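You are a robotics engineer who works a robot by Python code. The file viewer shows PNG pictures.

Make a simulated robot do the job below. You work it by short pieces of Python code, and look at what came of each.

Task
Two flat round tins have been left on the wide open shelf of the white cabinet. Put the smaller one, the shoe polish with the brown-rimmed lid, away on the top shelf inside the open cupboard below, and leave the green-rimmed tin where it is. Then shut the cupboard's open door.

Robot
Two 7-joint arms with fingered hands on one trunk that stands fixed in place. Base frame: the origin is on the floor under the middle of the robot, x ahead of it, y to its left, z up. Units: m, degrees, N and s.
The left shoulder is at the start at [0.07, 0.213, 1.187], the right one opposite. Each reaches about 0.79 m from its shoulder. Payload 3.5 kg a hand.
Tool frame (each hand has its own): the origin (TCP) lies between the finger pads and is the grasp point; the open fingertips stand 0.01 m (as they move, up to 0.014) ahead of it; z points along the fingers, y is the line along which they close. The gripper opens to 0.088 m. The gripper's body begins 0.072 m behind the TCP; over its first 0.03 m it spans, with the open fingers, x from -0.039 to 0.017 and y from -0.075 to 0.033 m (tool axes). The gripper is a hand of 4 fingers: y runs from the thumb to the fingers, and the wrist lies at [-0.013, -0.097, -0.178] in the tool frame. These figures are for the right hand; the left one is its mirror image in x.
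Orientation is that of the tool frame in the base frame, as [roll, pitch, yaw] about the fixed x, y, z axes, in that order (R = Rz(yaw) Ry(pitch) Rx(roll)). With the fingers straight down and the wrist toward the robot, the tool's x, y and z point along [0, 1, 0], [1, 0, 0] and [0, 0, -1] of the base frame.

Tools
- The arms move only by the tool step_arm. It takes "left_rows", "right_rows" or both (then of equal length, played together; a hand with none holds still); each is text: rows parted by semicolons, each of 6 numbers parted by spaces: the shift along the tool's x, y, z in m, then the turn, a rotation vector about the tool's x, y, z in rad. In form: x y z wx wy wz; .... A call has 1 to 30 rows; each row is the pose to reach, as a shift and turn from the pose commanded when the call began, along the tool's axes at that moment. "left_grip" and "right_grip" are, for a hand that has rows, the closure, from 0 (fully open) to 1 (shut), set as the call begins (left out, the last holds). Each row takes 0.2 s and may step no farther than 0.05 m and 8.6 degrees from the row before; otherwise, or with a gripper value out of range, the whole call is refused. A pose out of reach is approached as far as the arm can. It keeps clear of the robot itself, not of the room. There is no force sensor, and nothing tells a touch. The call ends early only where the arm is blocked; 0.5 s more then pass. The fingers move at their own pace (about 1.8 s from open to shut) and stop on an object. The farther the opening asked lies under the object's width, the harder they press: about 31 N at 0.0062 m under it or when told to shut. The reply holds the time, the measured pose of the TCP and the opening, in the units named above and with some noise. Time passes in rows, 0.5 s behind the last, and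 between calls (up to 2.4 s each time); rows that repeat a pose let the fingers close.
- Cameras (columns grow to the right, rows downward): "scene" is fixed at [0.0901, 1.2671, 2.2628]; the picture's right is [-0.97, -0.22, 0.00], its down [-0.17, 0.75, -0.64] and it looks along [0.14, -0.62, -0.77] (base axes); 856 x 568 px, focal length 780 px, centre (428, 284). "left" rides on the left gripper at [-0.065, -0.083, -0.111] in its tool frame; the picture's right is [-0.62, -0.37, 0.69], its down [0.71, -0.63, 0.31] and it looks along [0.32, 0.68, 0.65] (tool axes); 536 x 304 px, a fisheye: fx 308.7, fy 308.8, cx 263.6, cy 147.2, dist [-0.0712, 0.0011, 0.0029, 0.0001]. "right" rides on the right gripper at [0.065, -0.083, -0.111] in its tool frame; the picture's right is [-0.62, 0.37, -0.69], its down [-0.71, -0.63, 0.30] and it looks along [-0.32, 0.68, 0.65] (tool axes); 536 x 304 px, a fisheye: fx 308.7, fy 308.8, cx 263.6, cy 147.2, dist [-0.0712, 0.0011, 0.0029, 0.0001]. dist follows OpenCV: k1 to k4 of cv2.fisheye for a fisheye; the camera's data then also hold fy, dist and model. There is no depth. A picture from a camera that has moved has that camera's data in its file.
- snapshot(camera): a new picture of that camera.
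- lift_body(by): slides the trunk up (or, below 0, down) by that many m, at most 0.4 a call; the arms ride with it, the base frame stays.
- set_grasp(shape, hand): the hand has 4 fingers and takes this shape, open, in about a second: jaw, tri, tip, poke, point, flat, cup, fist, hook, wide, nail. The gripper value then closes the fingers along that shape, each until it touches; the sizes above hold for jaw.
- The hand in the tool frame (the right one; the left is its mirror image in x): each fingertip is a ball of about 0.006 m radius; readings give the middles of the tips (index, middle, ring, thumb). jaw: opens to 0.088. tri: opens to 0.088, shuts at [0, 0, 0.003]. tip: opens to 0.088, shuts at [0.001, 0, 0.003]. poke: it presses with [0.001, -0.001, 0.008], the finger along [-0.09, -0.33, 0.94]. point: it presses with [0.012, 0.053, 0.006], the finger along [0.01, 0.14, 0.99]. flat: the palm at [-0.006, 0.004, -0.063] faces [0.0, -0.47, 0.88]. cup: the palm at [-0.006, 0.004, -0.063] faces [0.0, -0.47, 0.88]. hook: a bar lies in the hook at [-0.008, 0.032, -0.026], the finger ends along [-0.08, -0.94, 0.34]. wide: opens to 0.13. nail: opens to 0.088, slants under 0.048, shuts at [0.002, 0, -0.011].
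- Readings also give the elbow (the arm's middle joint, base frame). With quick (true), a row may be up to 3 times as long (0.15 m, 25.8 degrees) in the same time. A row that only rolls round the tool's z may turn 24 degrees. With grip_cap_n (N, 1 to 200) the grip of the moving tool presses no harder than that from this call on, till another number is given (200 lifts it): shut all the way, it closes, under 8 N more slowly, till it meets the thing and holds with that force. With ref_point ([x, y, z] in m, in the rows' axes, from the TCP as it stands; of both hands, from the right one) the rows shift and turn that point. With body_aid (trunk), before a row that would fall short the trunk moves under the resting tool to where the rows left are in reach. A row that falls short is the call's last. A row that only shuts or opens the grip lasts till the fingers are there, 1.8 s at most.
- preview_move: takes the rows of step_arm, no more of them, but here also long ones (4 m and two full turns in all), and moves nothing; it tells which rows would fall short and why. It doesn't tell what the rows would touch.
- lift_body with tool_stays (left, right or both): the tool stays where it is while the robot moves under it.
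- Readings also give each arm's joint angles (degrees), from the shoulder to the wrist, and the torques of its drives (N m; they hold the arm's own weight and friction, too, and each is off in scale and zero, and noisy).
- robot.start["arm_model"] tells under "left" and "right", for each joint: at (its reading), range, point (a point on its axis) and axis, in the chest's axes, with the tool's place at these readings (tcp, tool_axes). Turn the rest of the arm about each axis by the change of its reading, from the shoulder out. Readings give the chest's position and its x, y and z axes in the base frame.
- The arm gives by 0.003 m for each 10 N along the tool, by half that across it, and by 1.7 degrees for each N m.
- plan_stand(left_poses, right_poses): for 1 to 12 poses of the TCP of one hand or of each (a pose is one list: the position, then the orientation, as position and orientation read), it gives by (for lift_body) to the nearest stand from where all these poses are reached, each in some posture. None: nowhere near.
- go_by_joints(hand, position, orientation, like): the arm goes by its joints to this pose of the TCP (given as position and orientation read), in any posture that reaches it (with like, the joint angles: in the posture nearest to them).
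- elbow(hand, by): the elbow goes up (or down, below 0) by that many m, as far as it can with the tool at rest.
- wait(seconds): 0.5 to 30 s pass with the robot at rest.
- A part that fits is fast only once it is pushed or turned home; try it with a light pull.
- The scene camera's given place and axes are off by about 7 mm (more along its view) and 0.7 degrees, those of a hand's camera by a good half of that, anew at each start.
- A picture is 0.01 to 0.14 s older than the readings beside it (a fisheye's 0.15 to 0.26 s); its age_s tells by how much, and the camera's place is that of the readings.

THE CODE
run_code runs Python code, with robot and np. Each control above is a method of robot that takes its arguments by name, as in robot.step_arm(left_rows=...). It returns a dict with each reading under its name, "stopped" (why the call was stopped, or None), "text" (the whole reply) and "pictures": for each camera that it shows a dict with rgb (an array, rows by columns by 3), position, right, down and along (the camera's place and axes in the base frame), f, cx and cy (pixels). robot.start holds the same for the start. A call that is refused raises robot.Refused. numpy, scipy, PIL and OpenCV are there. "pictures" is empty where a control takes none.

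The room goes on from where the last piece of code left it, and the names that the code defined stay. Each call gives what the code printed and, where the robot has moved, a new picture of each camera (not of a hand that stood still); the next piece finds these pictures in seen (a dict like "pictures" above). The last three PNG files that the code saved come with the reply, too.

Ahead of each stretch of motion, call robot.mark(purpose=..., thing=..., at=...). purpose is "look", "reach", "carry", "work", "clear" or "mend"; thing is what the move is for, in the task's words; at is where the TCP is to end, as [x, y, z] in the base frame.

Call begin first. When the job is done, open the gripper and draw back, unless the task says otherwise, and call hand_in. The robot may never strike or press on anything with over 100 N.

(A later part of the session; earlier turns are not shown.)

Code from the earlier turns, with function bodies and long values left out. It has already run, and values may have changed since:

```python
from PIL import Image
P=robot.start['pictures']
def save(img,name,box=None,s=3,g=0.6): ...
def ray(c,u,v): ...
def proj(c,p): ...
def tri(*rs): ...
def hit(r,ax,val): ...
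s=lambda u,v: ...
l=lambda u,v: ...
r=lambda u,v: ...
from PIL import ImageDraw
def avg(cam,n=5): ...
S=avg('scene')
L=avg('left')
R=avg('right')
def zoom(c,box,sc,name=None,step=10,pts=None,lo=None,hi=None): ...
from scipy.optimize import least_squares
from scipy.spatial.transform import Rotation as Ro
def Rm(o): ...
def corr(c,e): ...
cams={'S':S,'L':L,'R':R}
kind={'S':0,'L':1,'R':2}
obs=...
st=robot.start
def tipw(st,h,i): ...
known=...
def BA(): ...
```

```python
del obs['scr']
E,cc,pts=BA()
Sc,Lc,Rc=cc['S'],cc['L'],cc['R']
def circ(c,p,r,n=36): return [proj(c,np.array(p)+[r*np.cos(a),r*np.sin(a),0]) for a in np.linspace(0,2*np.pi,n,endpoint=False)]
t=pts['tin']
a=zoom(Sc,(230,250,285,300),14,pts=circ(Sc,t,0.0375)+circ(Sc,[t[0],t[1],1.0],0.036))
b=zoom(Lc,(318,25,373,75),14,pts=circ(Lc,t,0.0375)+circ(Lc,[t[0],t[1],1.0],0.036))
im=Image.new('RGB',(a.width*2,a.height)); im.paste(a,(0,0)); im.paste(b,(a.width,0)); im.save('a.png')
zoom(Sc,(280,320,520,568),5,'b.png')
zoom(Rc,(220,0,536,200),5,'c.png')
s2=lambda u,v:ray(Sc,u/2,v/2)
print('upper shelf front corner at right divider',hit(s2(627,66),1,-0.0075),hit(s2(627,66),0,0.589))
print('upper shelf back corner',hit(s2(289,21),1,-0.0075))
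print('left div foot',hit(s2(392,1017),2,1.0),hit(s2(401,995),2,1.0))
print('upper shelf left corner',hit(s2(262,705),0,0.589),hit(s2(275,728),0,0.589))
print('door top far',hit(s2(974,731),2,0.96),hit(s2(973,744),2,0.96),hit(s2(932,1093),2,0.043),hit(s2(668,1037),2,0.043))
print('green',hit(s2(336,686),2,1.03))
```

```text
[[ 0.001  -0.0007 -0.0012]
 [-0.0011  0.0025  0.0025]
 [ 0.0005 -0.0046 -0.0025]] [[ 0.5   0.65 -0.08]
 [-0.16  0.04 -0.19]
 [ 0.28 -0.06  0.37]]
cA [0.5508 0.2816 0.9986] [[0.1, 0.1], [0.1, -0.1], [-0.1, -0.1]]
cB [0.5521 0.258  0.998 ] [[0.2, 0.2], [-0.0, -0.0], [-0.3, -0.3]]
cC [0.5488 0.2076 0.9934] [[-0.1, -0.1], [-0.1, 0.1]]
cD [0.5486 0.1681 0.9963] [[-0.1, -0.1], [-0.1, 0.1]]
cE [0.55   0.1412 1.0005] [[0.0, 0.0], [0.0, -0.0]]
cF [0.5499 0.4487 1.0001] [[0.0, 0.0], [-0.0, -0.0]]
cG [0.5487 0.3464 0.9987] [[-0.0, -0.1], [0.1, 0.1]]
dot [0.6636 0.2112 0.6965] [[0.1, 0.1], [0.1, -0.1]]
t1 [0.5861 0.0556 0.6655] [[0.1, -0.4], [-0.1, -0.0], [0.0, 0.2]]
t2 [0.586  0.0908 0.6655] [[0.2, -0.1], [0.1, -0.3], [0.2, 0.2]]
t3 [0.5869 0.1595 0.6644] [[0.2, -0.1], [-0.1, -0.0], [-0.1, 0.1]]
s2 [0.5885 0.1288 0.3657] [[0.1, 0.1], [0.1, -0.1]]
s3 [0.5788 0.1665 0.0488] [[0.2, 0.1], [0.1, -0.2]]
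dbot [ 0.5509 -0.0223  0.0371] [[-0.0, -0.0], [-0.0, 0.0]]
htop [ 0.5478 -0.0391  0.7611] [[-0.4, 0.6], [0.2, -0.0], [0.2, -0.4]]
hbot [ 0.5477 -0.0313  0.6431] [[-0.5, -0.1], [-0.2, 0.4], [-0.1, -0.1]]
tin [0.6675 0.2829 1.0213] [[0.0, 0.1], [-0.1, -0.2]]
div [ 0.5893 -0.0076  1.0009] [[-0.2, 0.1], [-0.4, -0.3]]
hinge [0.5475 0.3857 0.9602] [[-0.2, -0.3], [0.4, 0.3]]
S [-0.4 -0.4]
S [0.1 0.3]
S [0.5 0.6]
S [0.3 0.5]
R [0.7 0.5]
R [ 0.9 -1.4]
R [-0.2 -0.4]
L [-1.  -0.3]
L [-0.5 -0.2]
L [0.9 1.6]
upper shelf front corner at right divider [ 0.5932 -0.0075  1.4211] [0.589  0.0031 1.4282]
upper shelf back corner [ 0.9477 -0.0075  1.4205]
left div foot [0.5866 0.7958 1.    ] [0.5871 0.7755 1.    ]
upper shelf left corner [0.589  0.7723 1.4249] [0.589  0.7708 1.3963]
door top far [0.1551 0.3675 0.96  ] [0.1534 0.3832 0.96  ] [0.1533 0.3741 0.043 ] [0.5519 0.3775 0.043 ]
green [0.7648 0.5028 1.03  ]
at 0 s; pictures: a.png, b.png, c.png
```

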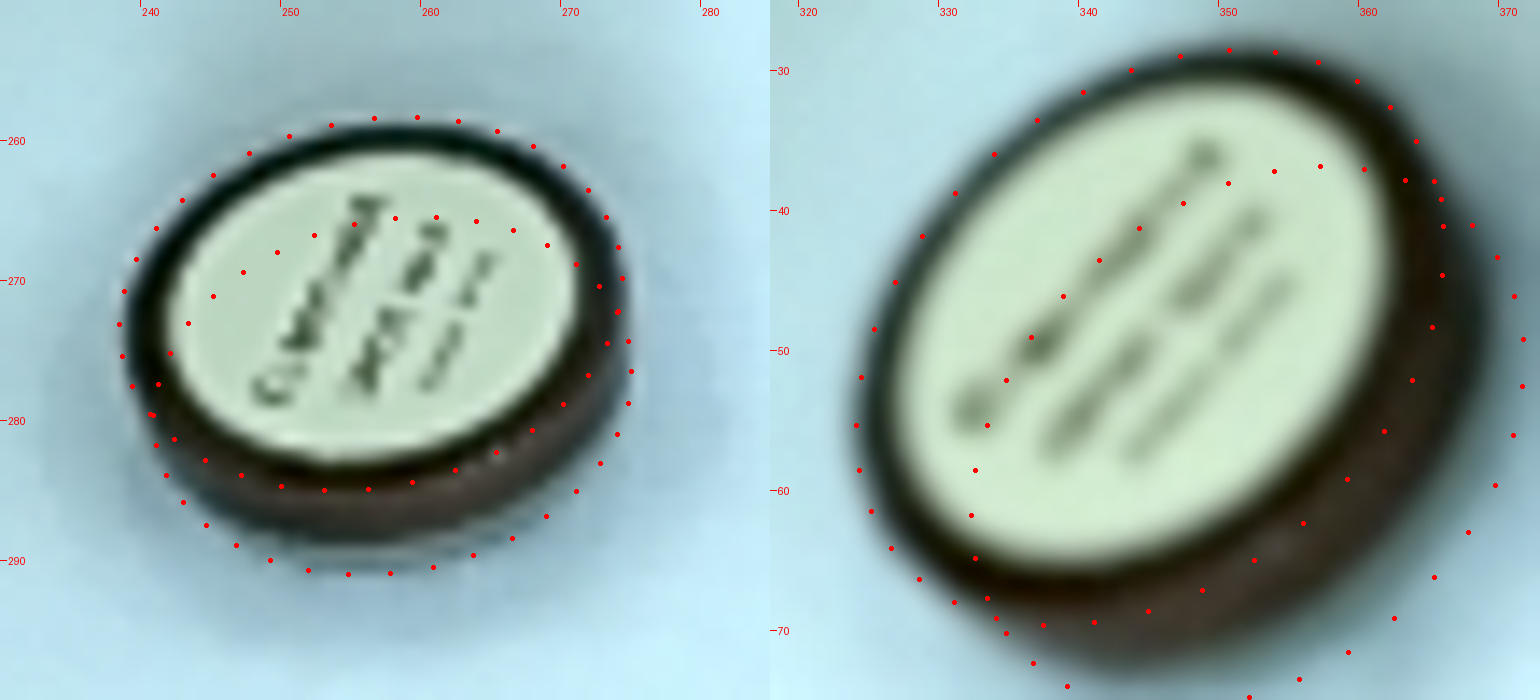

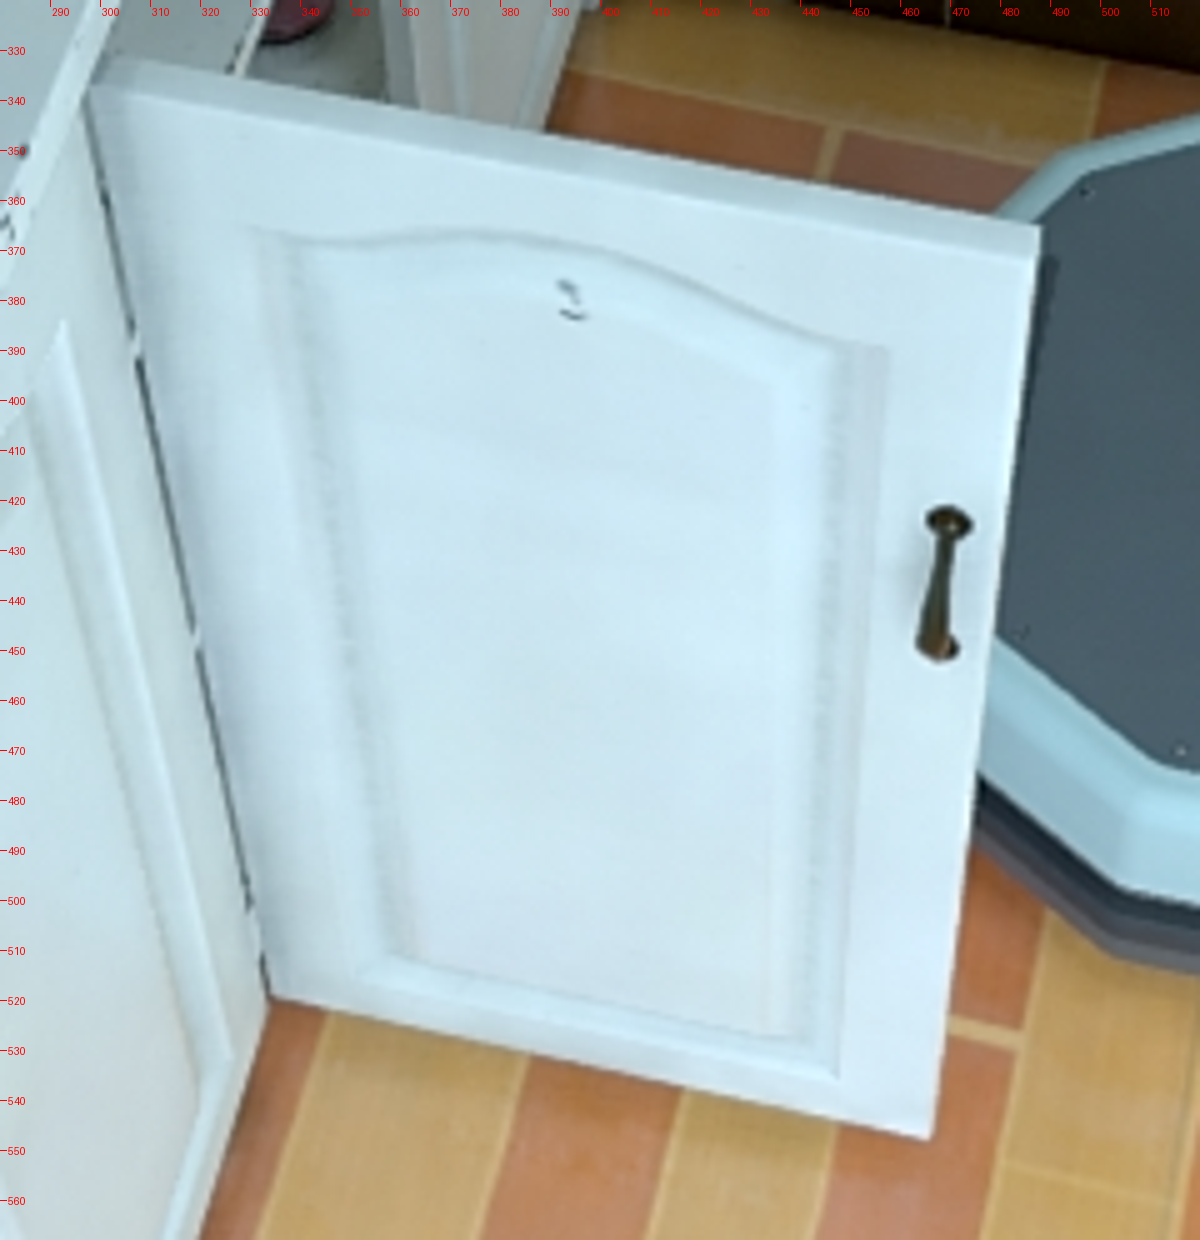

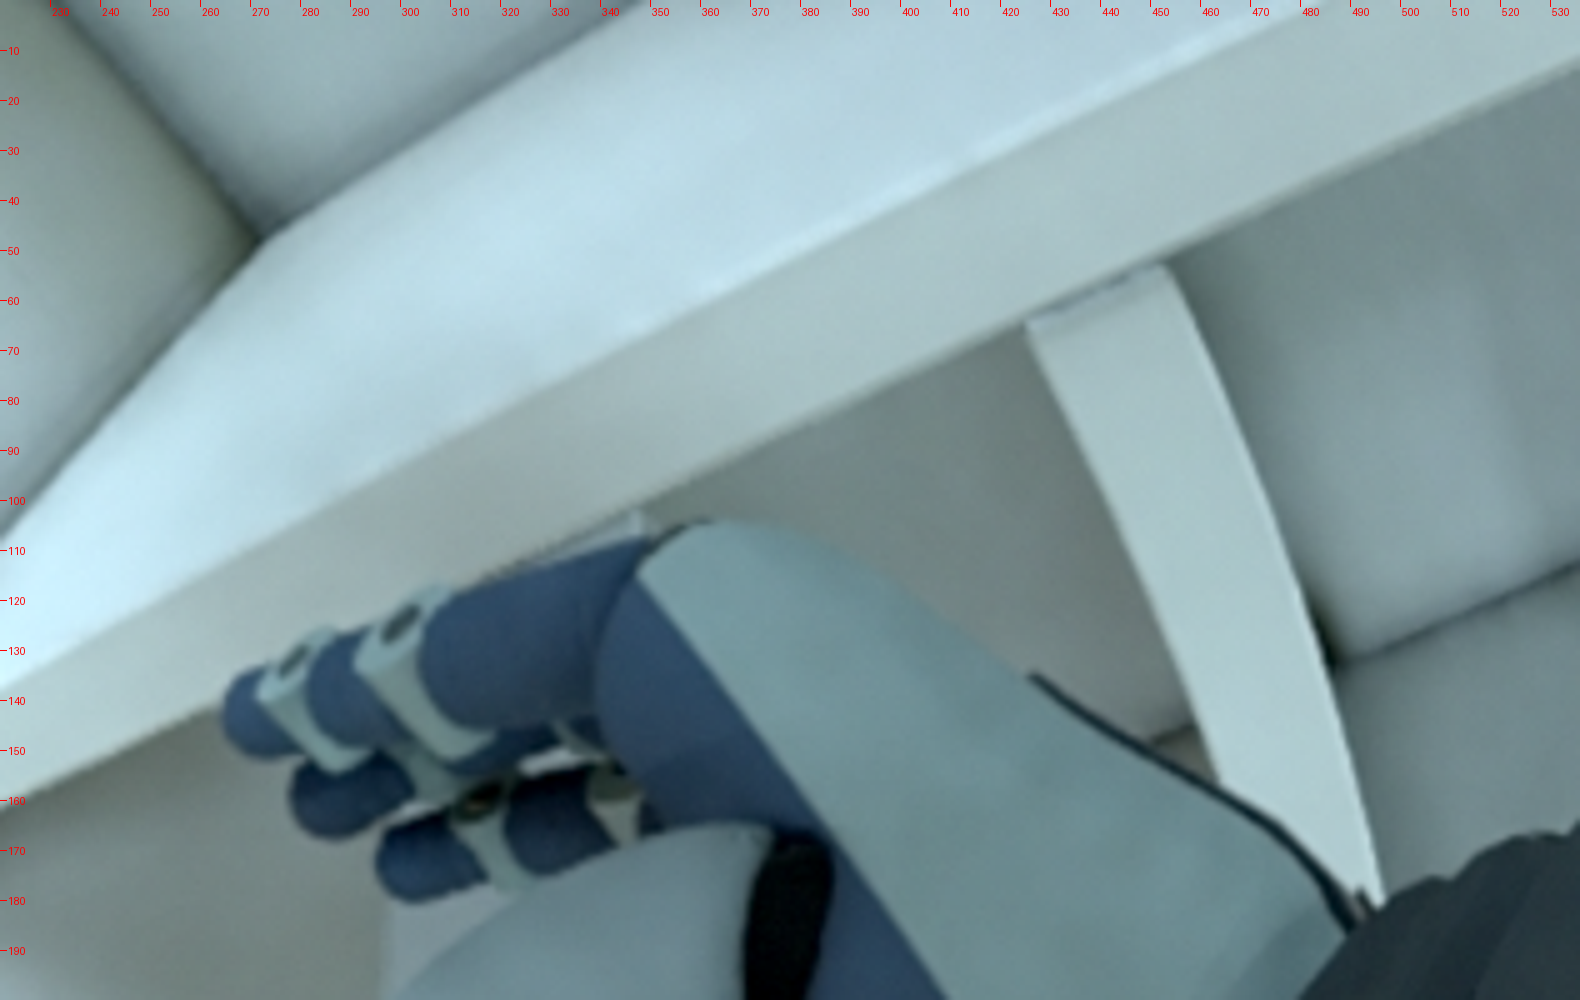

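```python
print('counter lower edge',[hit(ray(Lc,*uv),0,0.549) for uv in [(491,3),(440,72),(400,119),(360,163)]],[hit(ray(Rc,*uv),0,0.549) for uv in [(147,189),(96,133),(35,55)]])
print('closed door edge',hit(ray(Rc,152,193),0,0.549),hit(ray(Rc,147,190),0,0.567),hit(ray(Lc,504,2),0,0.567))
print('shelf left corner',hit(ray(Lc,418,180),2,0.666),hit(ray(Rc,7,83),2,0.666))
print('horn',[hit(ray(Lc,*uv),2,0.675) for uv in [(438,113),(437,104),(424,93),(418,101),(430,113)]])
print('dark',[hit(ray(Lc,*uv),2,0.675) for uv in [(412,145),(415,137),(404,146)]])
print('upper door',hit(s2(757,187),2,1.0),hit(s2(757,187),0,0.589),hit(s2(1000,215),2,1.0),hit(s2(803,628),2,0.0),hit(s2(1165,685),2,0.0))
print('base',[hit(s2(*uv),2,0.2) for uv in [(958,720),(985,692),(1060,680),(955,920),(1020,1000),(1100,1015),(1190,990),(1250,900)]])
cur=dict(st)
def pose(h,rd=None):
    rd=rd or cur; return np.array(rd[h+'_position']),Rm(rd[h+'_orientation'])
cmd={h:pose(h) for h in('left','right')}
def rows(h,poses,base=None):
    p0,R0=base or cmd[h]
    return '; '.join(' '.join('%.5f'%x for x in np.concatenate([R0.T@(np.array(p)-p0),Ro.from_matrix(R0.T@Rr).as_rotvec()])) for p,Rr in poses)
Rd=Rm([180,0,90])
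q=robot.preview_move(left_rows=rows('left',[([0.6675,0.279,1.08],Rd),([0.6675,0.279,1.015],Rd),([0.6675,0.279,1.06],Rd),([0.45,0.11,1.06],Rd)]))
print(q)
print(robot.plan_stand(left_poses=[[0.69,0.09,0.68,180,0,90],[0.45,0.11,0.73,180,0,90]])['text'])
```

```text
counter lower edge [array([0.549 , 0.053 , 0.9671]), array([0.549 , 0.2125, 0.9656]), array([0.549 , 0.3054, 0.9653]), array([0.549 , 0.3908, 0.963 ])] [array([ 0.549 , -0.0059,  0.9638]), array([0.549 , 0.0912, 0.9677]), array([0.549 , 0.234 , 0.9673])]
closed door edge [ 0.549  -0.0138  0.9658] [ 0.567  -0.0141  0.9219] [ 0.567  -0.0154  0.9   ]
shelf left corner [0.5767 0.3607 0.666 ] [0.5842 0.3697 0.666 ]
horn [array([0.6517, 0.2142, 0.675 ]), array([0.6697, 0.1987, 0.675 ]), array([0.718 , 0.1989, 0.675 ]), array([0.7162, 0.2254, 0.675 ]), array([0.6684, 0.2279, 0.675 ])]
dark [array([0.6473, 0.3157, 0.675 ]), array([0.6558, 0.2969, 0.675 ]), array([0.6614, 0.3315, 0.675 ])]
upper door [ 0.5856 -0.4058  1.    ] [ 0.589  -0.4172  0.9914] [ 0.2588 -0.4206  1.    ] [ 0.5498 -0.4497  0.    ] [-0.1136 -0.4696  0.    ]
base [array([ 0.2222, -0.172 ,  0.2   ]), array([ 0.1891, -0.2362,  0.2   ]), array([ 0.0733, -0.2877,  0.2   ]), array([0.1642, 0.1769, 0.2   ]), array([0.053 , 0.2786, 0.2   ]), array([-0.0595,  0.2758,  0.2   ]), array([-0.1794,  0.2103,  0.2   ]), array([-0.2542,  0.0482,  0.2   ])]
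{'stopped': None, 'text': 'every row is in reach\nleft fingertips at the last pose, as now bent (base frame): [[0.499, 0.105, 1.06], [0.5, 0.119, 1.059], [0.5, 0.133, 1.062], [0.4, 0.11, 1.06]]', 'every row is in reach': '', 'left fingertips at the last pose, as now bent (base frame)': [[0.499, 0.105, 1.06], [0.5, 0.119, 1.059], [0.5, 0.133, 1.062], [0.4, 0.11, 1.06]], 'pictures': {}}
by: -0.3
at 0 s; pictures: scene
```

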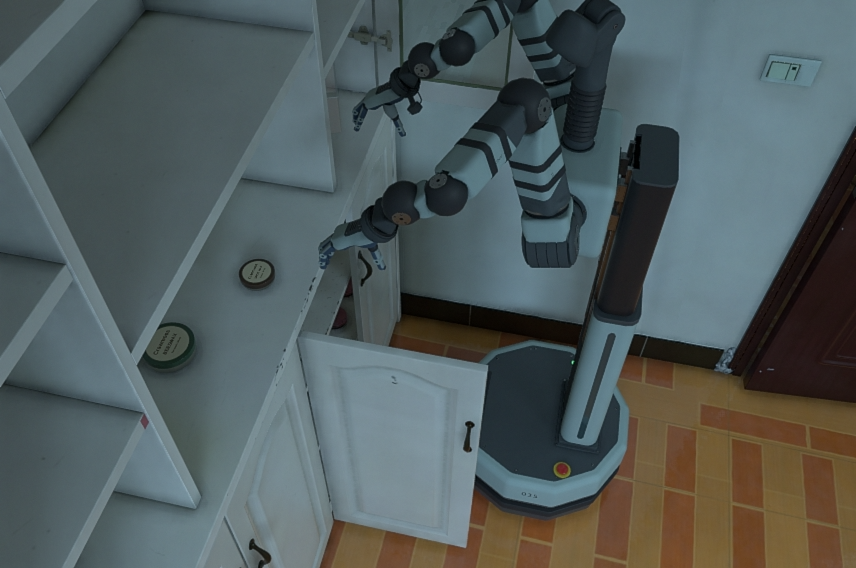

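```python
AM=st['arm_model']
def fk(h,q,chest=np.array([0.0029,0.0018,1.1865])):
    m=AM[h]; Rr=np.eye(3); t=np.zeros(3); P_=[]
    for i in range(7):
        a=np.array(m['axis'][i]); a=a/np.linalg.norm(a); p=np.array(m['point'][i]); P_.append(Rr@p+t+chest)
        Ri=Ro.from_rotvec(a*np.radians(q[i]-m['at'][i])).as_matrix()
        t=t+Rr@(p-Ri@p); Rr=Rr@Ri
    return Rr@np.array(m['tcp'])+t+chest, Rr@np.array(m['tool_axes']).T, np.array(P_)
def ik(h,p,Rt,q0,dz=0,w=0.0003,fix=None):
    ch=np.array([0.0029,0.0018,1.1865+dz]); rg=np.array(AM[h]['range'])
    def f(q):
        a,b,P_=fk(h,q,ch); o=[(a-p)*10,Ro.from_matrix(b.T@Rt).as_rotvec()*3,(q-q0)*w]
        if fix: o.append([(q[fix[0]]-fix[1])*0.01])
        return np.concatenate(o)
    r_=least_squares(f,np.clip(q0,rg[:,0]+.1,rg[:,1]-.1),bounds=(rg[:,0],rg[:,1]))
    a,b,P_=fk(h,r_.x,ch); return r_.x,np.linalg.norm(a-p),P_
np.set_printoptions(suppress=True,precision=3,linewidth=200)
q0=np.array(st['left_joint angles']); print(fk('left',q0))
def fam(p,Rt,dz,h='left'):
    print('---',p,dz)
    for j3 in (-110,-90,-70,-50,-30,-10,10,30):
        q,e,P_=ik(h,np.array(p),Rt,np.array([110,10,j3,70,-30,-20,0.]),dz,w=0.00003,fix=(2,j3))
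        if e<0.002: print(q.round(0),'elbow',P_[3],'w5',P_[4],'w6',P_[5])
fam([0.6675,0.279,1.015],Rd,0)
fam([0.45,0.11,1.06],Rd,0)
for dz in(-.3,-.36,-.42): fam([0.69,0.09,0.681],Rd,dz)
```

```text
(array([0.407, 0.385, 1.232]), array([[-0.   ,  1.   ,  0.003],
       [ 1.   ,  0.   , -0.   ],
       [-0.   ,  0.003, -1.   ]]), array([[0.07 , 0.146, 1.187],
       [0.07 , 0.214, 1.187],
       [0.091, 0.199, 1.272],
       [0.154, 0.19 , 1.47 ],
       [0.243, 0.392, 1.437],
       [0.31 , 0.398, 1.409],
       [0.343, 0.398, 1.365]]))
--- [0.6675, 0.279, 1.015] 0
[  90.  -17. -110.   56.  -74.   32.   63.] elbow [0.36  0.151 1.196] w5 [0.548 0.257 1.252] w6 [0.571 0.292 1.193]
[ 98. -18. -90.  59. -68.  18.  53.] elbow [0.357 0.149 1.229] w5 [0.54  0.273 1.256] w6 [0.571 0.292 1.193]
[107. -16. -70.  63. -59.   6.  42.] elbow [0.351 0.156 1.263] w5 [0.532 0.287 1.254] w6 [0.571 0.292 1.193]
[116. -12. -50.  67. -47.  -5.  29.] elbow [0.342 0.173 1.298] w5 [0.523 0.294 1.247] w6 [0.571 0.292 1.193]
[123.  -5. -30.  71. -30. -13.  14.] elbow [0.331 0.204 1.327] w5 [0.516 0.295 1.24 ] w6 [0.571 0.292 1.193]
[127.   5. -10.  73. -10. -17.  -2.] elbow [0.321 0.247 1.342] w5 [0.512 0.291 1.235] w6 [0.571 0.292 1.193]
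[127.  16.  10.  73.  10. -17. -19.] elbow [0.314 0.292 1.337] w5 [0.513 0.285 1.236] w6 [0.571 0.292 1.193]
[123.  26.  30.  71.  29. -13. -35.] elbow [0.312 0.329 1.314] w5 [0.518 0.282 1.241] w6 [0.571 0.292 1.193]
--- [0.45, 0.11, 1.06] 0
[169. -19.  10. 130.  -5.   1.  20.] elbow [0.153 0.115 1.454] w5 [0.31  0.122 1.296] w6 [0.353 0.123 1.238]
[160.   6.  30. 130.  28.   2.  14.] elbow [0.195 0.228 1.456] w5 [0.311 0.122 1.297] w6 [0.353 0.123 1.238]
--- [0.69, 0.09, 0.681] -0.3
[118. -19. -10.  61.  -8. -20.  23.] elbow [0.332 0.124 0.994] w5 [0.534 0.112 0.9  ] w6 [0.593 0.103 0.859]
[118. -10.  10.  61.  12. -19.   4.] elbow [0.34  0.158 0.997] w5 [0.533 0.104 0.899] w6 [0.593 0.103 0.859]
[114.  -2.  30.  58.  31. -15. -14.] elbow [0.349 0.189 0.984] w5 [0.537 0.098 0.904] w6 [0.593 0.103 0.859]
--- [0.69, 0.09, 0.681] -0.36
[124. -18. -10.  61. -10. -26.  23.] elbow [0.319 0.126 0.963] w5 [0.531 0.115 0.893] w6 [0.593 0.103 0.859]
[124. -10.  10.  61.  12. -26.   4.] elbow [0.325 0.158 0.967] w5 [0.529 0.105 0.892] w6 [0.593 0.103 0.859]
[120.  -2.  30.  58.  32. -21. -15.] elbow [0.336 0.187 0.955] w5 [0.532 0.096 0.897] w6 [0.593 0.103 0.859]
--- [0.69, 0.09, 0.681] -0.42
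[ 104.  -23. -110.   20.  -73.   17.   99.] elbow [0.342 0.123 0.844] w5 [0.55  0.082 0.913] w6 [0.594 0.102 0.859]
[107. -23. -90.  24. -71.   1.  89.] elbow [0.34  0.125 0.851] w5 [0.552 0.102 0.918] w6 [0.595 0.102 0.86 ]
[125. -23. -30.  53. -34. -30.  42.] elbow [0.312 0.113 0.906] w5 [0.534 0.127 0.893] w6 [0.593 0.103 0.859]
[129. -17. -10.  58. -13. -34.  24.] elbow [0.308 0.132 0.924] w5 [0.528 0.119 0.885] w6 [0.593 0.103 0.859]
[129. -10.  10.  58.  12. -34.   4.] elbow [0.313 0.159 0.928] w5 [0.525 0.105 0.883] w6 [0.593 0.103 0.859]
[125.  -3.  30.  53.  35. -29. -17.] elbow [0.325 0.182 0.915] w5 [0.528 0.092 0.889] w6 [0.593 0.103 0.859]
at 0 s; pictures: none, as the robot has not moved
```

```python
from scipy.spatial.transform import Slerp
def ease(n):
    t=np.arange(1,n+1)/n; return 0.5*t+0.5*(1-np.cos(np.pi*t))/2
def line(a,b,n):
    sl=Slerp([0,1],Ro.from_matrix([a[1],b[1]]))
    return [(np.array(a[0])+(np.array(b[0])-a[0])*u,sl(min(u,1)).as_matrix()) for u in ease(n)]
def bez(ps,Ra,Rb,n):
    ps=np.array(ps,float); sl=Slerp([0,1],Ro.from_matrix([Ra,Rb]))
    def B(u):
        q=ps.copy()
        while len(q)>1: q=q[:-1]*(1-u)+q[1:]*u
        return q[0]
    uu=np.linspace(0,1,200); C=np.array([B(u) for u in uu]); d=np.r_[0,np.cumsum(np.linalg.norm(np.diff(C,axis=0),axis=1))]
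    return [(B(np.interp(e*d[-1],d,uu)),sl(min(e,1)).as_matrix()) for e in ease(n)]
def show(o):
    global cur
    cur=o; print('stopped',o['stopped'])
    for k in ('clock','left_position','left_orientation','left_opening','left_fingertips','left_joint angles','left_joint torques','left_elbow','right_position','right_elbow','chest position'): print(k,o.get(k))
def go(left=None,right=None,**kw):
    a={}
    if left: a['left_rows']=rows('left',left)
    if right: a['right_rows']=rows('right',right)
    o=robot.step_arm(**a,**kw)
    if left: cmd['left']=(np.array(left[-1][0]),left[-1][1])
    if right: cmd['right']=(np.array(right[-1][0]),right[-1][1])
    show(o); return o
pre=[0.6675,0.280,1.06]
lp=bez([cmd['left'][0],[0.64,0.29,1.16],pre],cmd['left'][1],Rd,10)
rp=line(cmd['right'],([0.43,-0.18,1.21],Rd),10)
print(robot.preview_move(left_rows=rows('left',lp),right_rows=rows('right',rp))['text'])
robot.mark(purpose='reach',thing='shoe polish tin',at=[0.6675,0.280,1.015])
o=go(lp,rp,left_grip=0)
L1=avg('left',3); L1c=corr(L1,E[1]); S1=avg('scene',3)
zoom(L1c,(130,60,400,304),5,'a.png',pts=circ(L1c,pts['tin'],0.037)+[proj(L1c,tipw(cur,'left',i)) for i in range(4)])
```

```text
every row is in reach
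left fingertips at the last pose, as now bent (base frame): [[0.716, 0.275, 1.06], [0.717, 0.289, 1.059], [0.717, 0.303, 1.062], [0.617, 0.28, 1.061]]
right fingertips at the last pose, as now bent (base frame): [[0.478, -0.176, 1.208], [0.479, -0.19, 1.207], [0.479, -0.204, 1.21], [0.379, -0.181, 1.209]]
stopped stopped in row 9 (right hand): the arm was blocked; the commanded pose is now the measured one
clock 2.1
left_position [0.6119, 0.2999, 1.134]
left_orientation [-179.7, 0.2, 89.9]
left_opening 0.0879
left_fingertips [[-0.0052, 0.0498, 0.002], [0.0093, 0.0506, 0.0031], [0.0238, 0.0503, 0.0005], [-0.0003, -0.0499, 0.0014]]
left_joint angles [138.6, -9.5, -43.0, 80.5, -46.8, -18.3, 16.9]
left_joint torques [12.22, -0.22, -2.22, -4.31, 0.35, 0.42, 0.03]
left_elbow [0.2822, 0.184, 1.3926]
right_position [0.4399, -0.1291, 1.2088]
right_elbow [0.1786, -0.343, 1.4299]
chest position [0.0017, 0.0012, 1.1871]
at 2 s; pictures: scene, right, left, a.png
```

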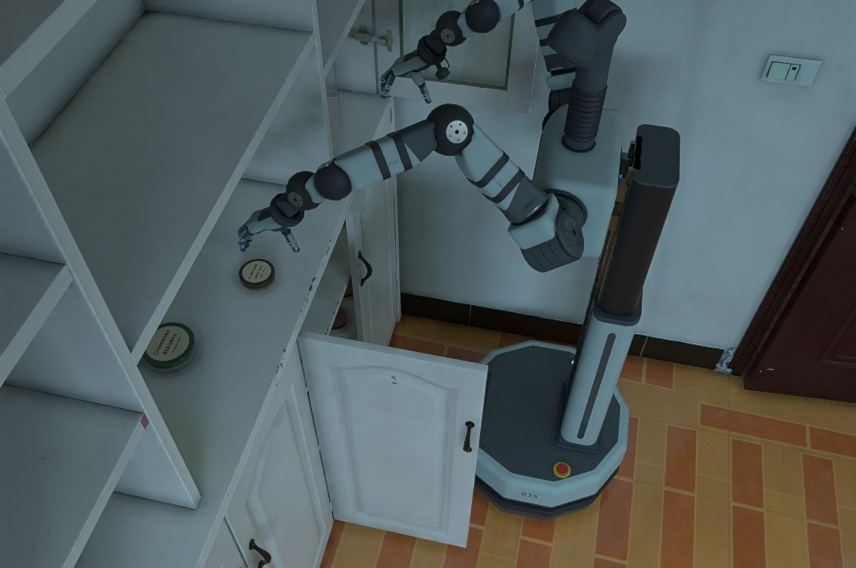

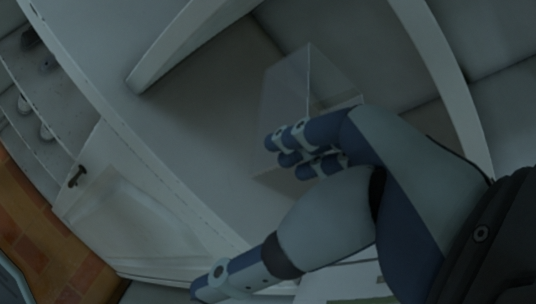

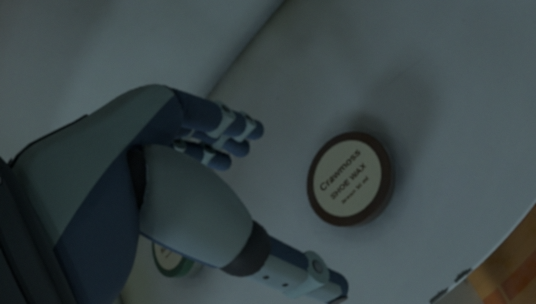

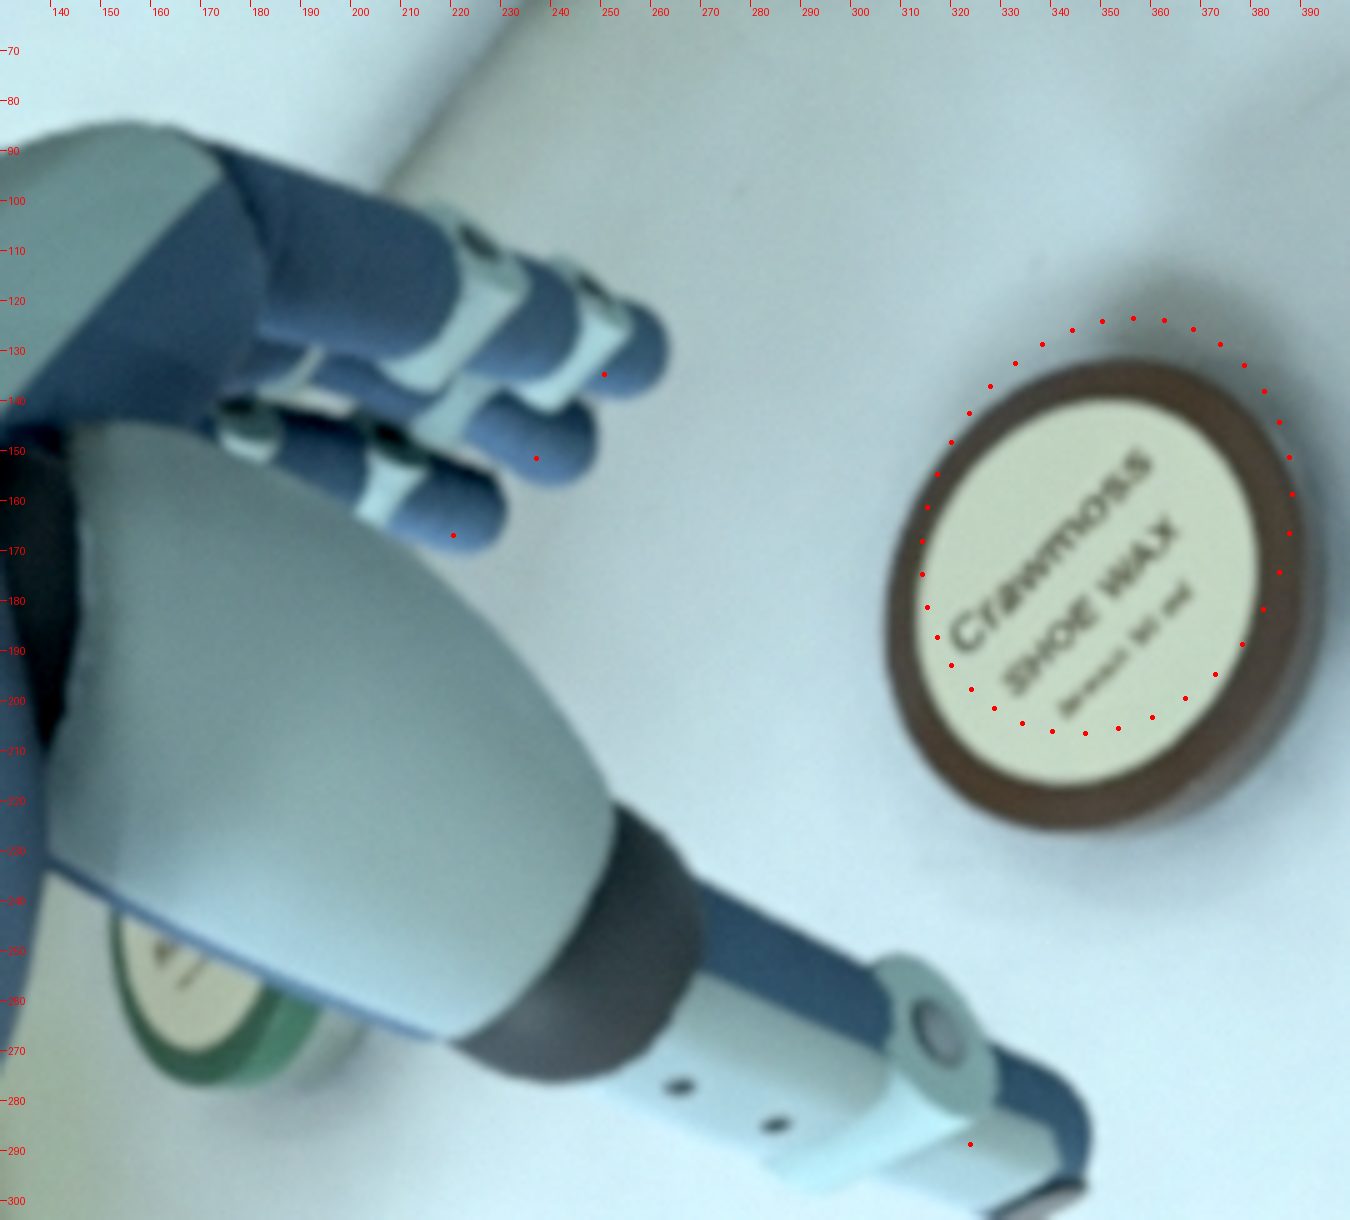

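```python
print(o['text'])
q=robot.snapshot(camera='left'); print(q['text']); print({k:v for k,v in q['pictures']['left'].items() if k!='rgb'}); print(L1['position'])
S1=avg('scene',5)
a=zoom(S,(330,0,640,180),4,lo=10,hi=150); b=zoom(S1,(330,0,640,180),4,lo=10,hi=150)
im=Image.new('RGB',(a.width,a.height*2)); im.paste(a,(0,0)); im.paste(b,(0,a.height)); im.save('a.png')
d=np.abs(S1['rgb']/S1['rgb'][300:,600:].mean()-S['rgb']/S['rgb'][300:,600:].mean()).sum(2)
Image.fromarray((d*400).clip(0,255).astype(np.uint8)).resize((1712,1136)).save('b.png')
L1=avg('left',3); L1c=corr(L1,E[1])
zoom(L1c,(130,60,420,304),4,'c.png',pts=circ(L1c,pts['tin'],0.037))
```

```text
clock: 2.1
left_position: [0.6119, 0.2999, 1.134]
left_orientation: [-179.7, 0.2, 89.9]
left_opening: 0.0879
left_shape: jaw
left_fingertips: [[-0.0052, 0.0498, 0.002], [0.0093, 0.0506, 0.0031], [0.0238, 0.0503, 0.0005], [-0.0003, -0.0499, 0.0014]]
left_joint angles: [138.6, -9.5, -43.0, 80.5, -46.8, -18.3, 16.9]
left_joint torques: [12.22, -0.22, -2.22, -4.31, 0.35, 0.42, 0.03]
left_elbow: [0.2822, 0.184, 1.3926]
right_position: [0.4399, -0.1291, 1.2088]
right_orientation: [179.9, 0.2, 90.1]
right_opening: 0.0877
right_shape: jaw
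right_fingertips: [[0.0048, 0.0491, 0.0026], [-0.0093, 0.0504, 0.0027], [-0.0233, 0.051, 0.0002], [0.0001, -0.0503, 0.0012]]
right_joint angles: [158.4, 30.6, 63.4, 116.5, 69.4, -19.5, -6.9]
right_joint torques: [6.85, -0.4, 2.97, -5.29, -0.18, 0.57, 0.0]
right_elbow: [0.1786, -0.343, 1.4299]
left joints allow a turn about the tool's z of: [50.0, -20.0]
right joints allow a turn about the tool's z of: [80.0, -240.0]
trunk travel left (down, up): [-0.75, 0.09]
chest position: [0.0017, 0.0012, 1.1871]
chest axes: [[1.0, 0.0001, -0.0007], [-0.0001, 1.0, -0.0013], [0.0007, 0.0013, 1.0]]
stopped in row 9 (right hand): the arm was blocked; the commanded pose is now the measured one
taken
{'position': array([0.53 , 0.233, 1.246]), 'right': array([-0.371, -0.623, -0.688]), 'down': array([-0.632,  0.713, -0.304]), 'along': array([ 0.68 ,  0.322, -0.658]), 'f': 308.7, 'cx': 263.6, 'cy': 147.2, 'fy': 308.8, 'dist': array([-0.071,  0.001,  0.003,  0.   ]), 'model': 'fisheye', 'age_s': 0.237}
[0.53  0.233 1.246]
at 2 s; pictures: a.png, b.png, c.png
```

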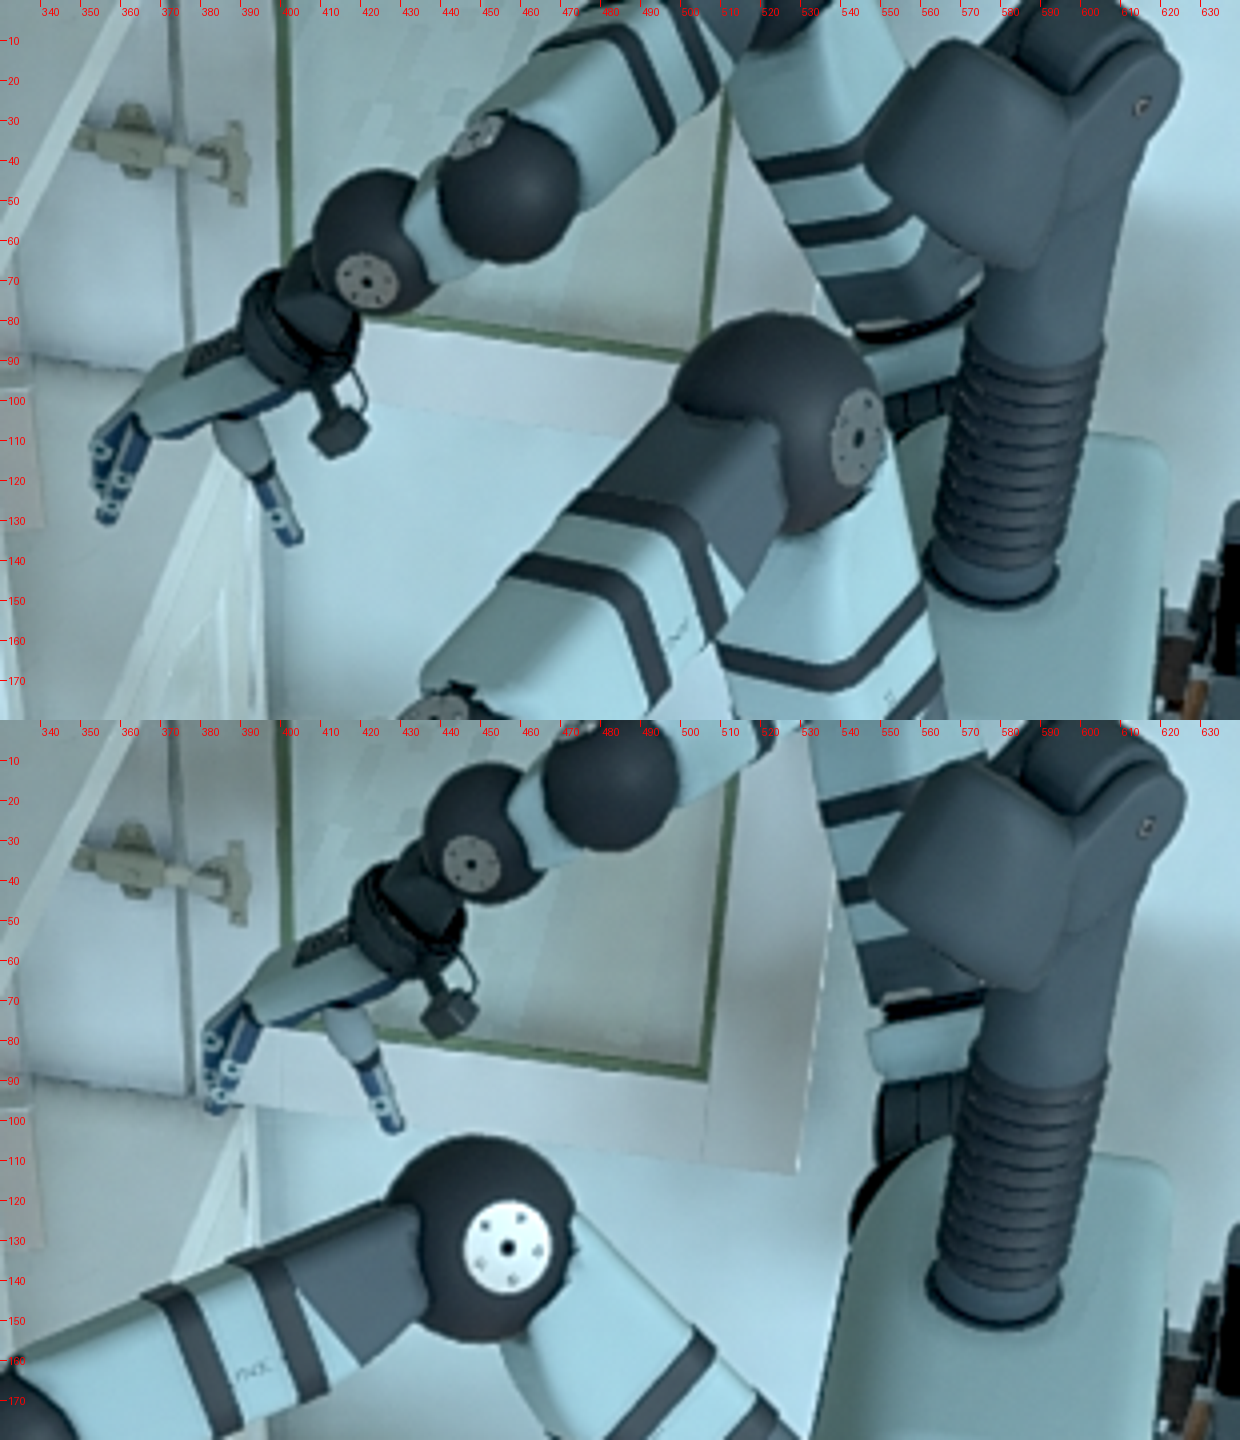

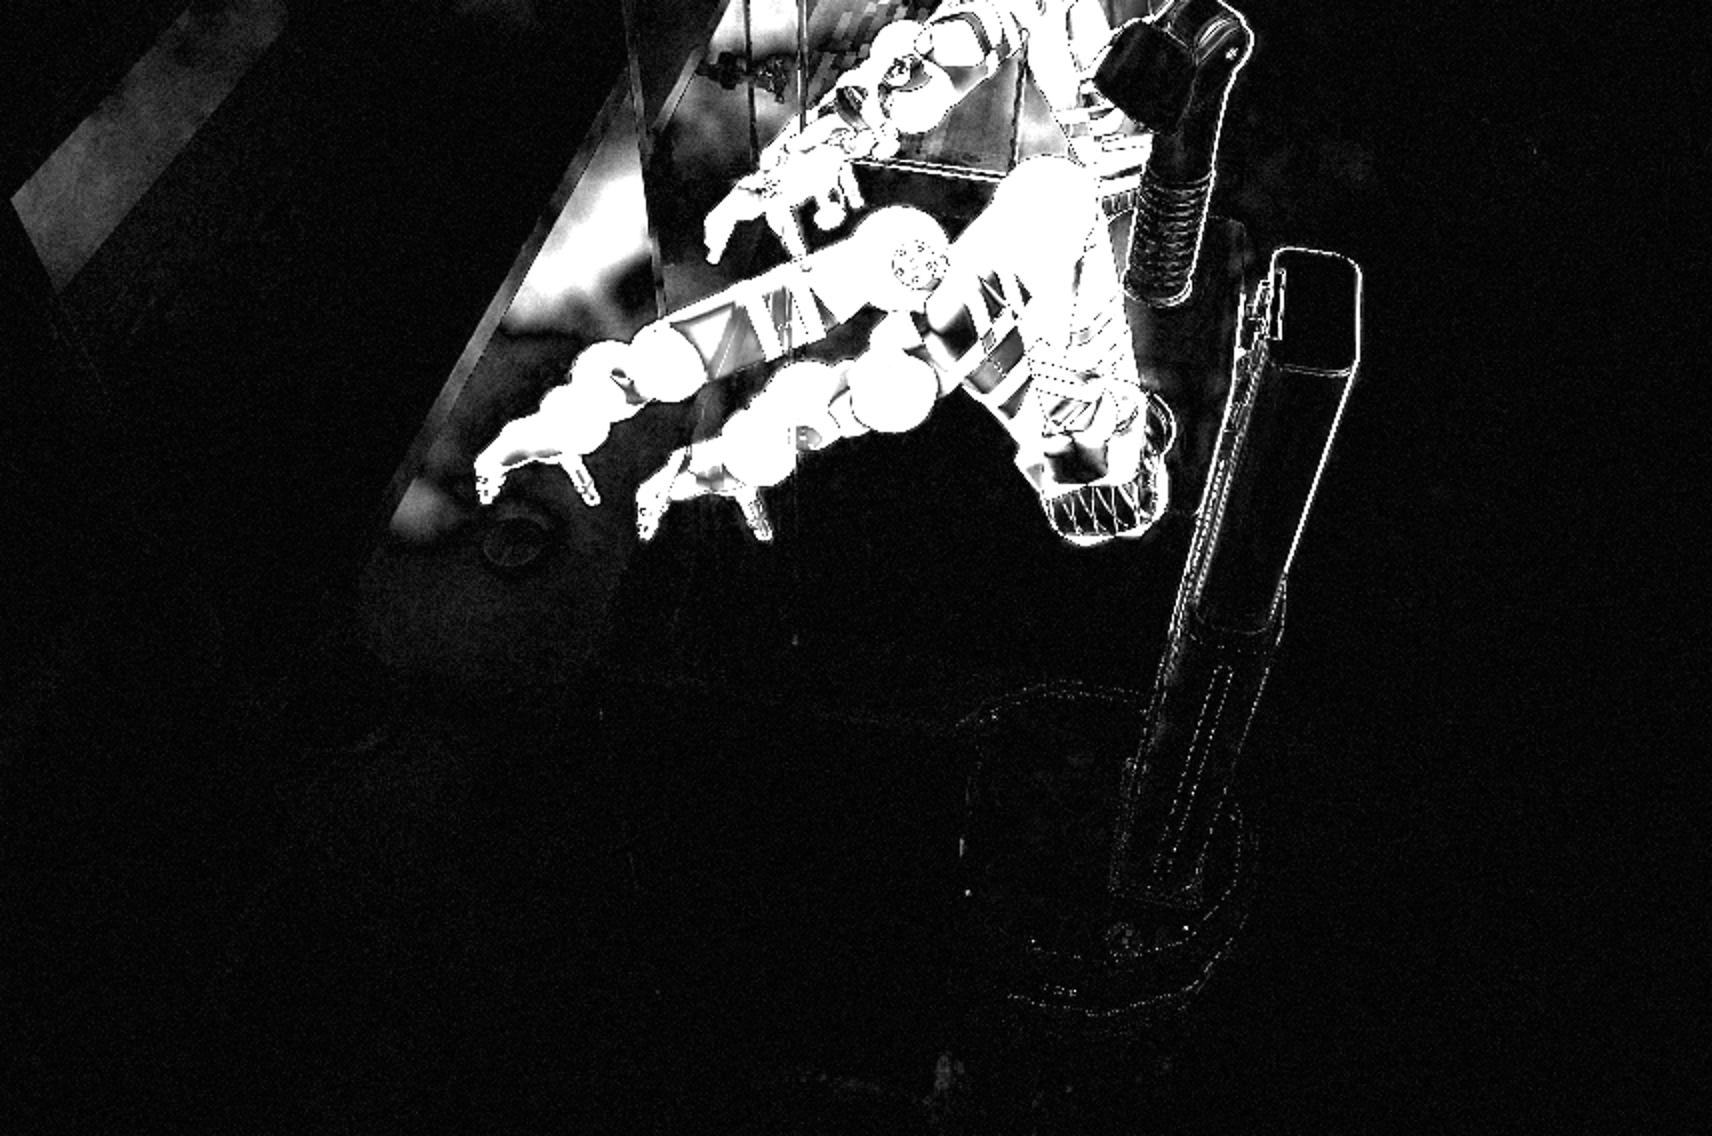

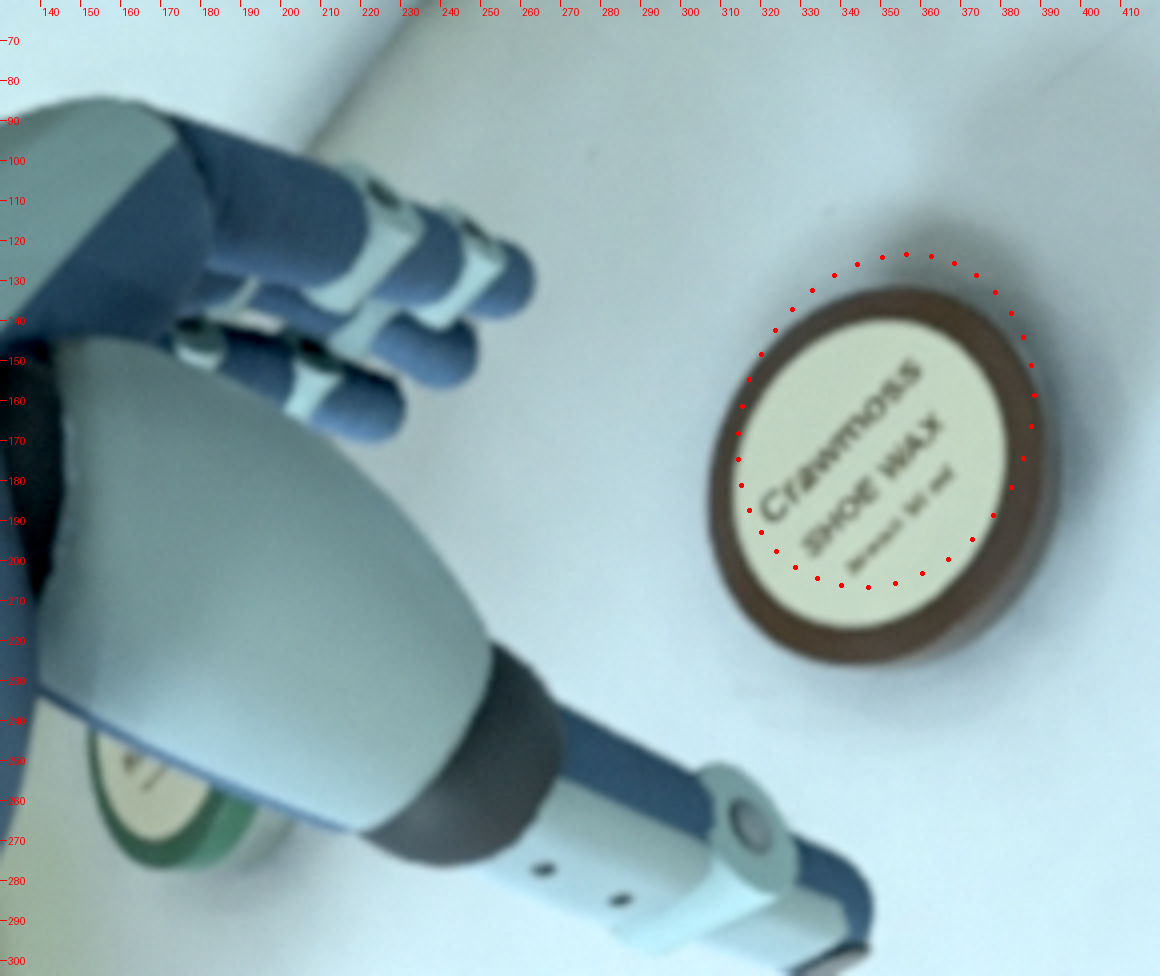

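```python
cmd={h:pose(h) for h in('left','right')}
qr=np.array(cur['right_joint angles'])
print(fk('right',qr)[2])
for j3 in (63,55,45,35,25,15,5):
    q,e,P_=ik('right',cmd['right'][0],Rd,qr,0,w=0.00003,fix=(2,j3)); print(q.round(0),round(e,4),P_[3],P_[4])
S1c=corr(S1,E[0])
print(hit(ray(S1c,529.5,113),2,1.003),hit(ray(S1c,390,96),2,1.003),hit(ray(S1c,377,94),2,1.003))
```

```text
[[ 0.07  -0.145  1.187]
 [ 0.07  -0.212  1.187]
 [ 0.098 -0.257  1.258]
 [ 0.18  -0.34   1.43 ]
 [ 0.28  -0.141  1.427]
 [ 0.341 -0.143  1.387]
 [ 0.374 -0.143  1.344]]
[158.  30.  63. 116.  69. -20.  -7.] 0.0 [ 0.181 -0.338  1.431] [ 0.283 -0.139  1.426]
[164.  27.  55. 117.  61. -22.  -5.] 0.0 [ 0.161 -0.327  1.444] [ 0.281 -0.139  1.424]
[170.  23.  46. 118.  51. -24.  -3.] 0.0002 [ 0.138 -0.309  1.459] [ 0.28  -0.14   1.421]
[170.  23.  45. 117.  50. -24.  -3.] 0.003 [ 0.138 -0.307  1.459] [ 0.283 -0.141  1.421]
[170.  22.  44. 117.  49. -24.  -3.] 0.0058 [ 0.139 -0.304  1.46 ] [ 0.286 -0.141  1.42 ]
[170.  21.  43. 116.  48. -25.  -3.] 0.0086 [ 0.139 -0.302  1.461] [ 0.29  -0.141  1.419]
[170.  21.  42. 116.  47. -25.  -3.] 0.0116 [ 0.14  -0.299  1.462] [ 0.293 -0.142  1.418]
[ 0.18  -0.411  1.003] [ 0.552 -0.398  1.003] [ 0.588 -0.399  1.003]
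at 2 s; pictures: none, as the robot has not moved
```

```python
lp=bez([cmd['left'][0],[0.660,0.283,1.10],[0.6675,0.280,1.05]],cmd['left'][1],Rd,6)
rp=line(cmd['right'],([0.452,-0.098,1.209],Rd),6)
robot.mark(purpose='reach',thing='shoe polish tin',at=[0.6675,0.280,1.015])
o=go(lp,rp)
L1=avg('left',3); L1c=corr(L1,E[1])
zoom(L1c,(180,80,460,304),5,'a.png',pts=circ(L1c,pts['tin'],0.037)+[proj(L1c,tipw(cur,'left',i)) for i in range(4)])
```

```text
stopped None
clock 4.4
left_position [0.6719, 0.279, 1.0509]
left_orientation [-179.9, 0.0, 90.1]
left_opening 0.0879
left_fingertips [[-0.0052, 0.0498, 0.002], [0.0093, 0.0506, 0.0031], [0.0238, 0.0503, 0.0005], [-0.0003, -0.0499, 0.0014]]
left_joint angles [124.3, -7.1, -37.5, 68.2, -38.5, -14.6, 20.6]
left_joint torques [15.6, -0.38, -2.57, -3.86, 0.3, 0.46, 0.0]
left_elbow [0.326, 0.1923, 1.3376]
right_position [0.4535, -0.1016, 1.2073]
right_elbow [0.19, -0.3114, 1.4385]
chest position [0.0038, 0.0006, 1.1867]
at 4 s; pictures: scene, right, left, a.png
```

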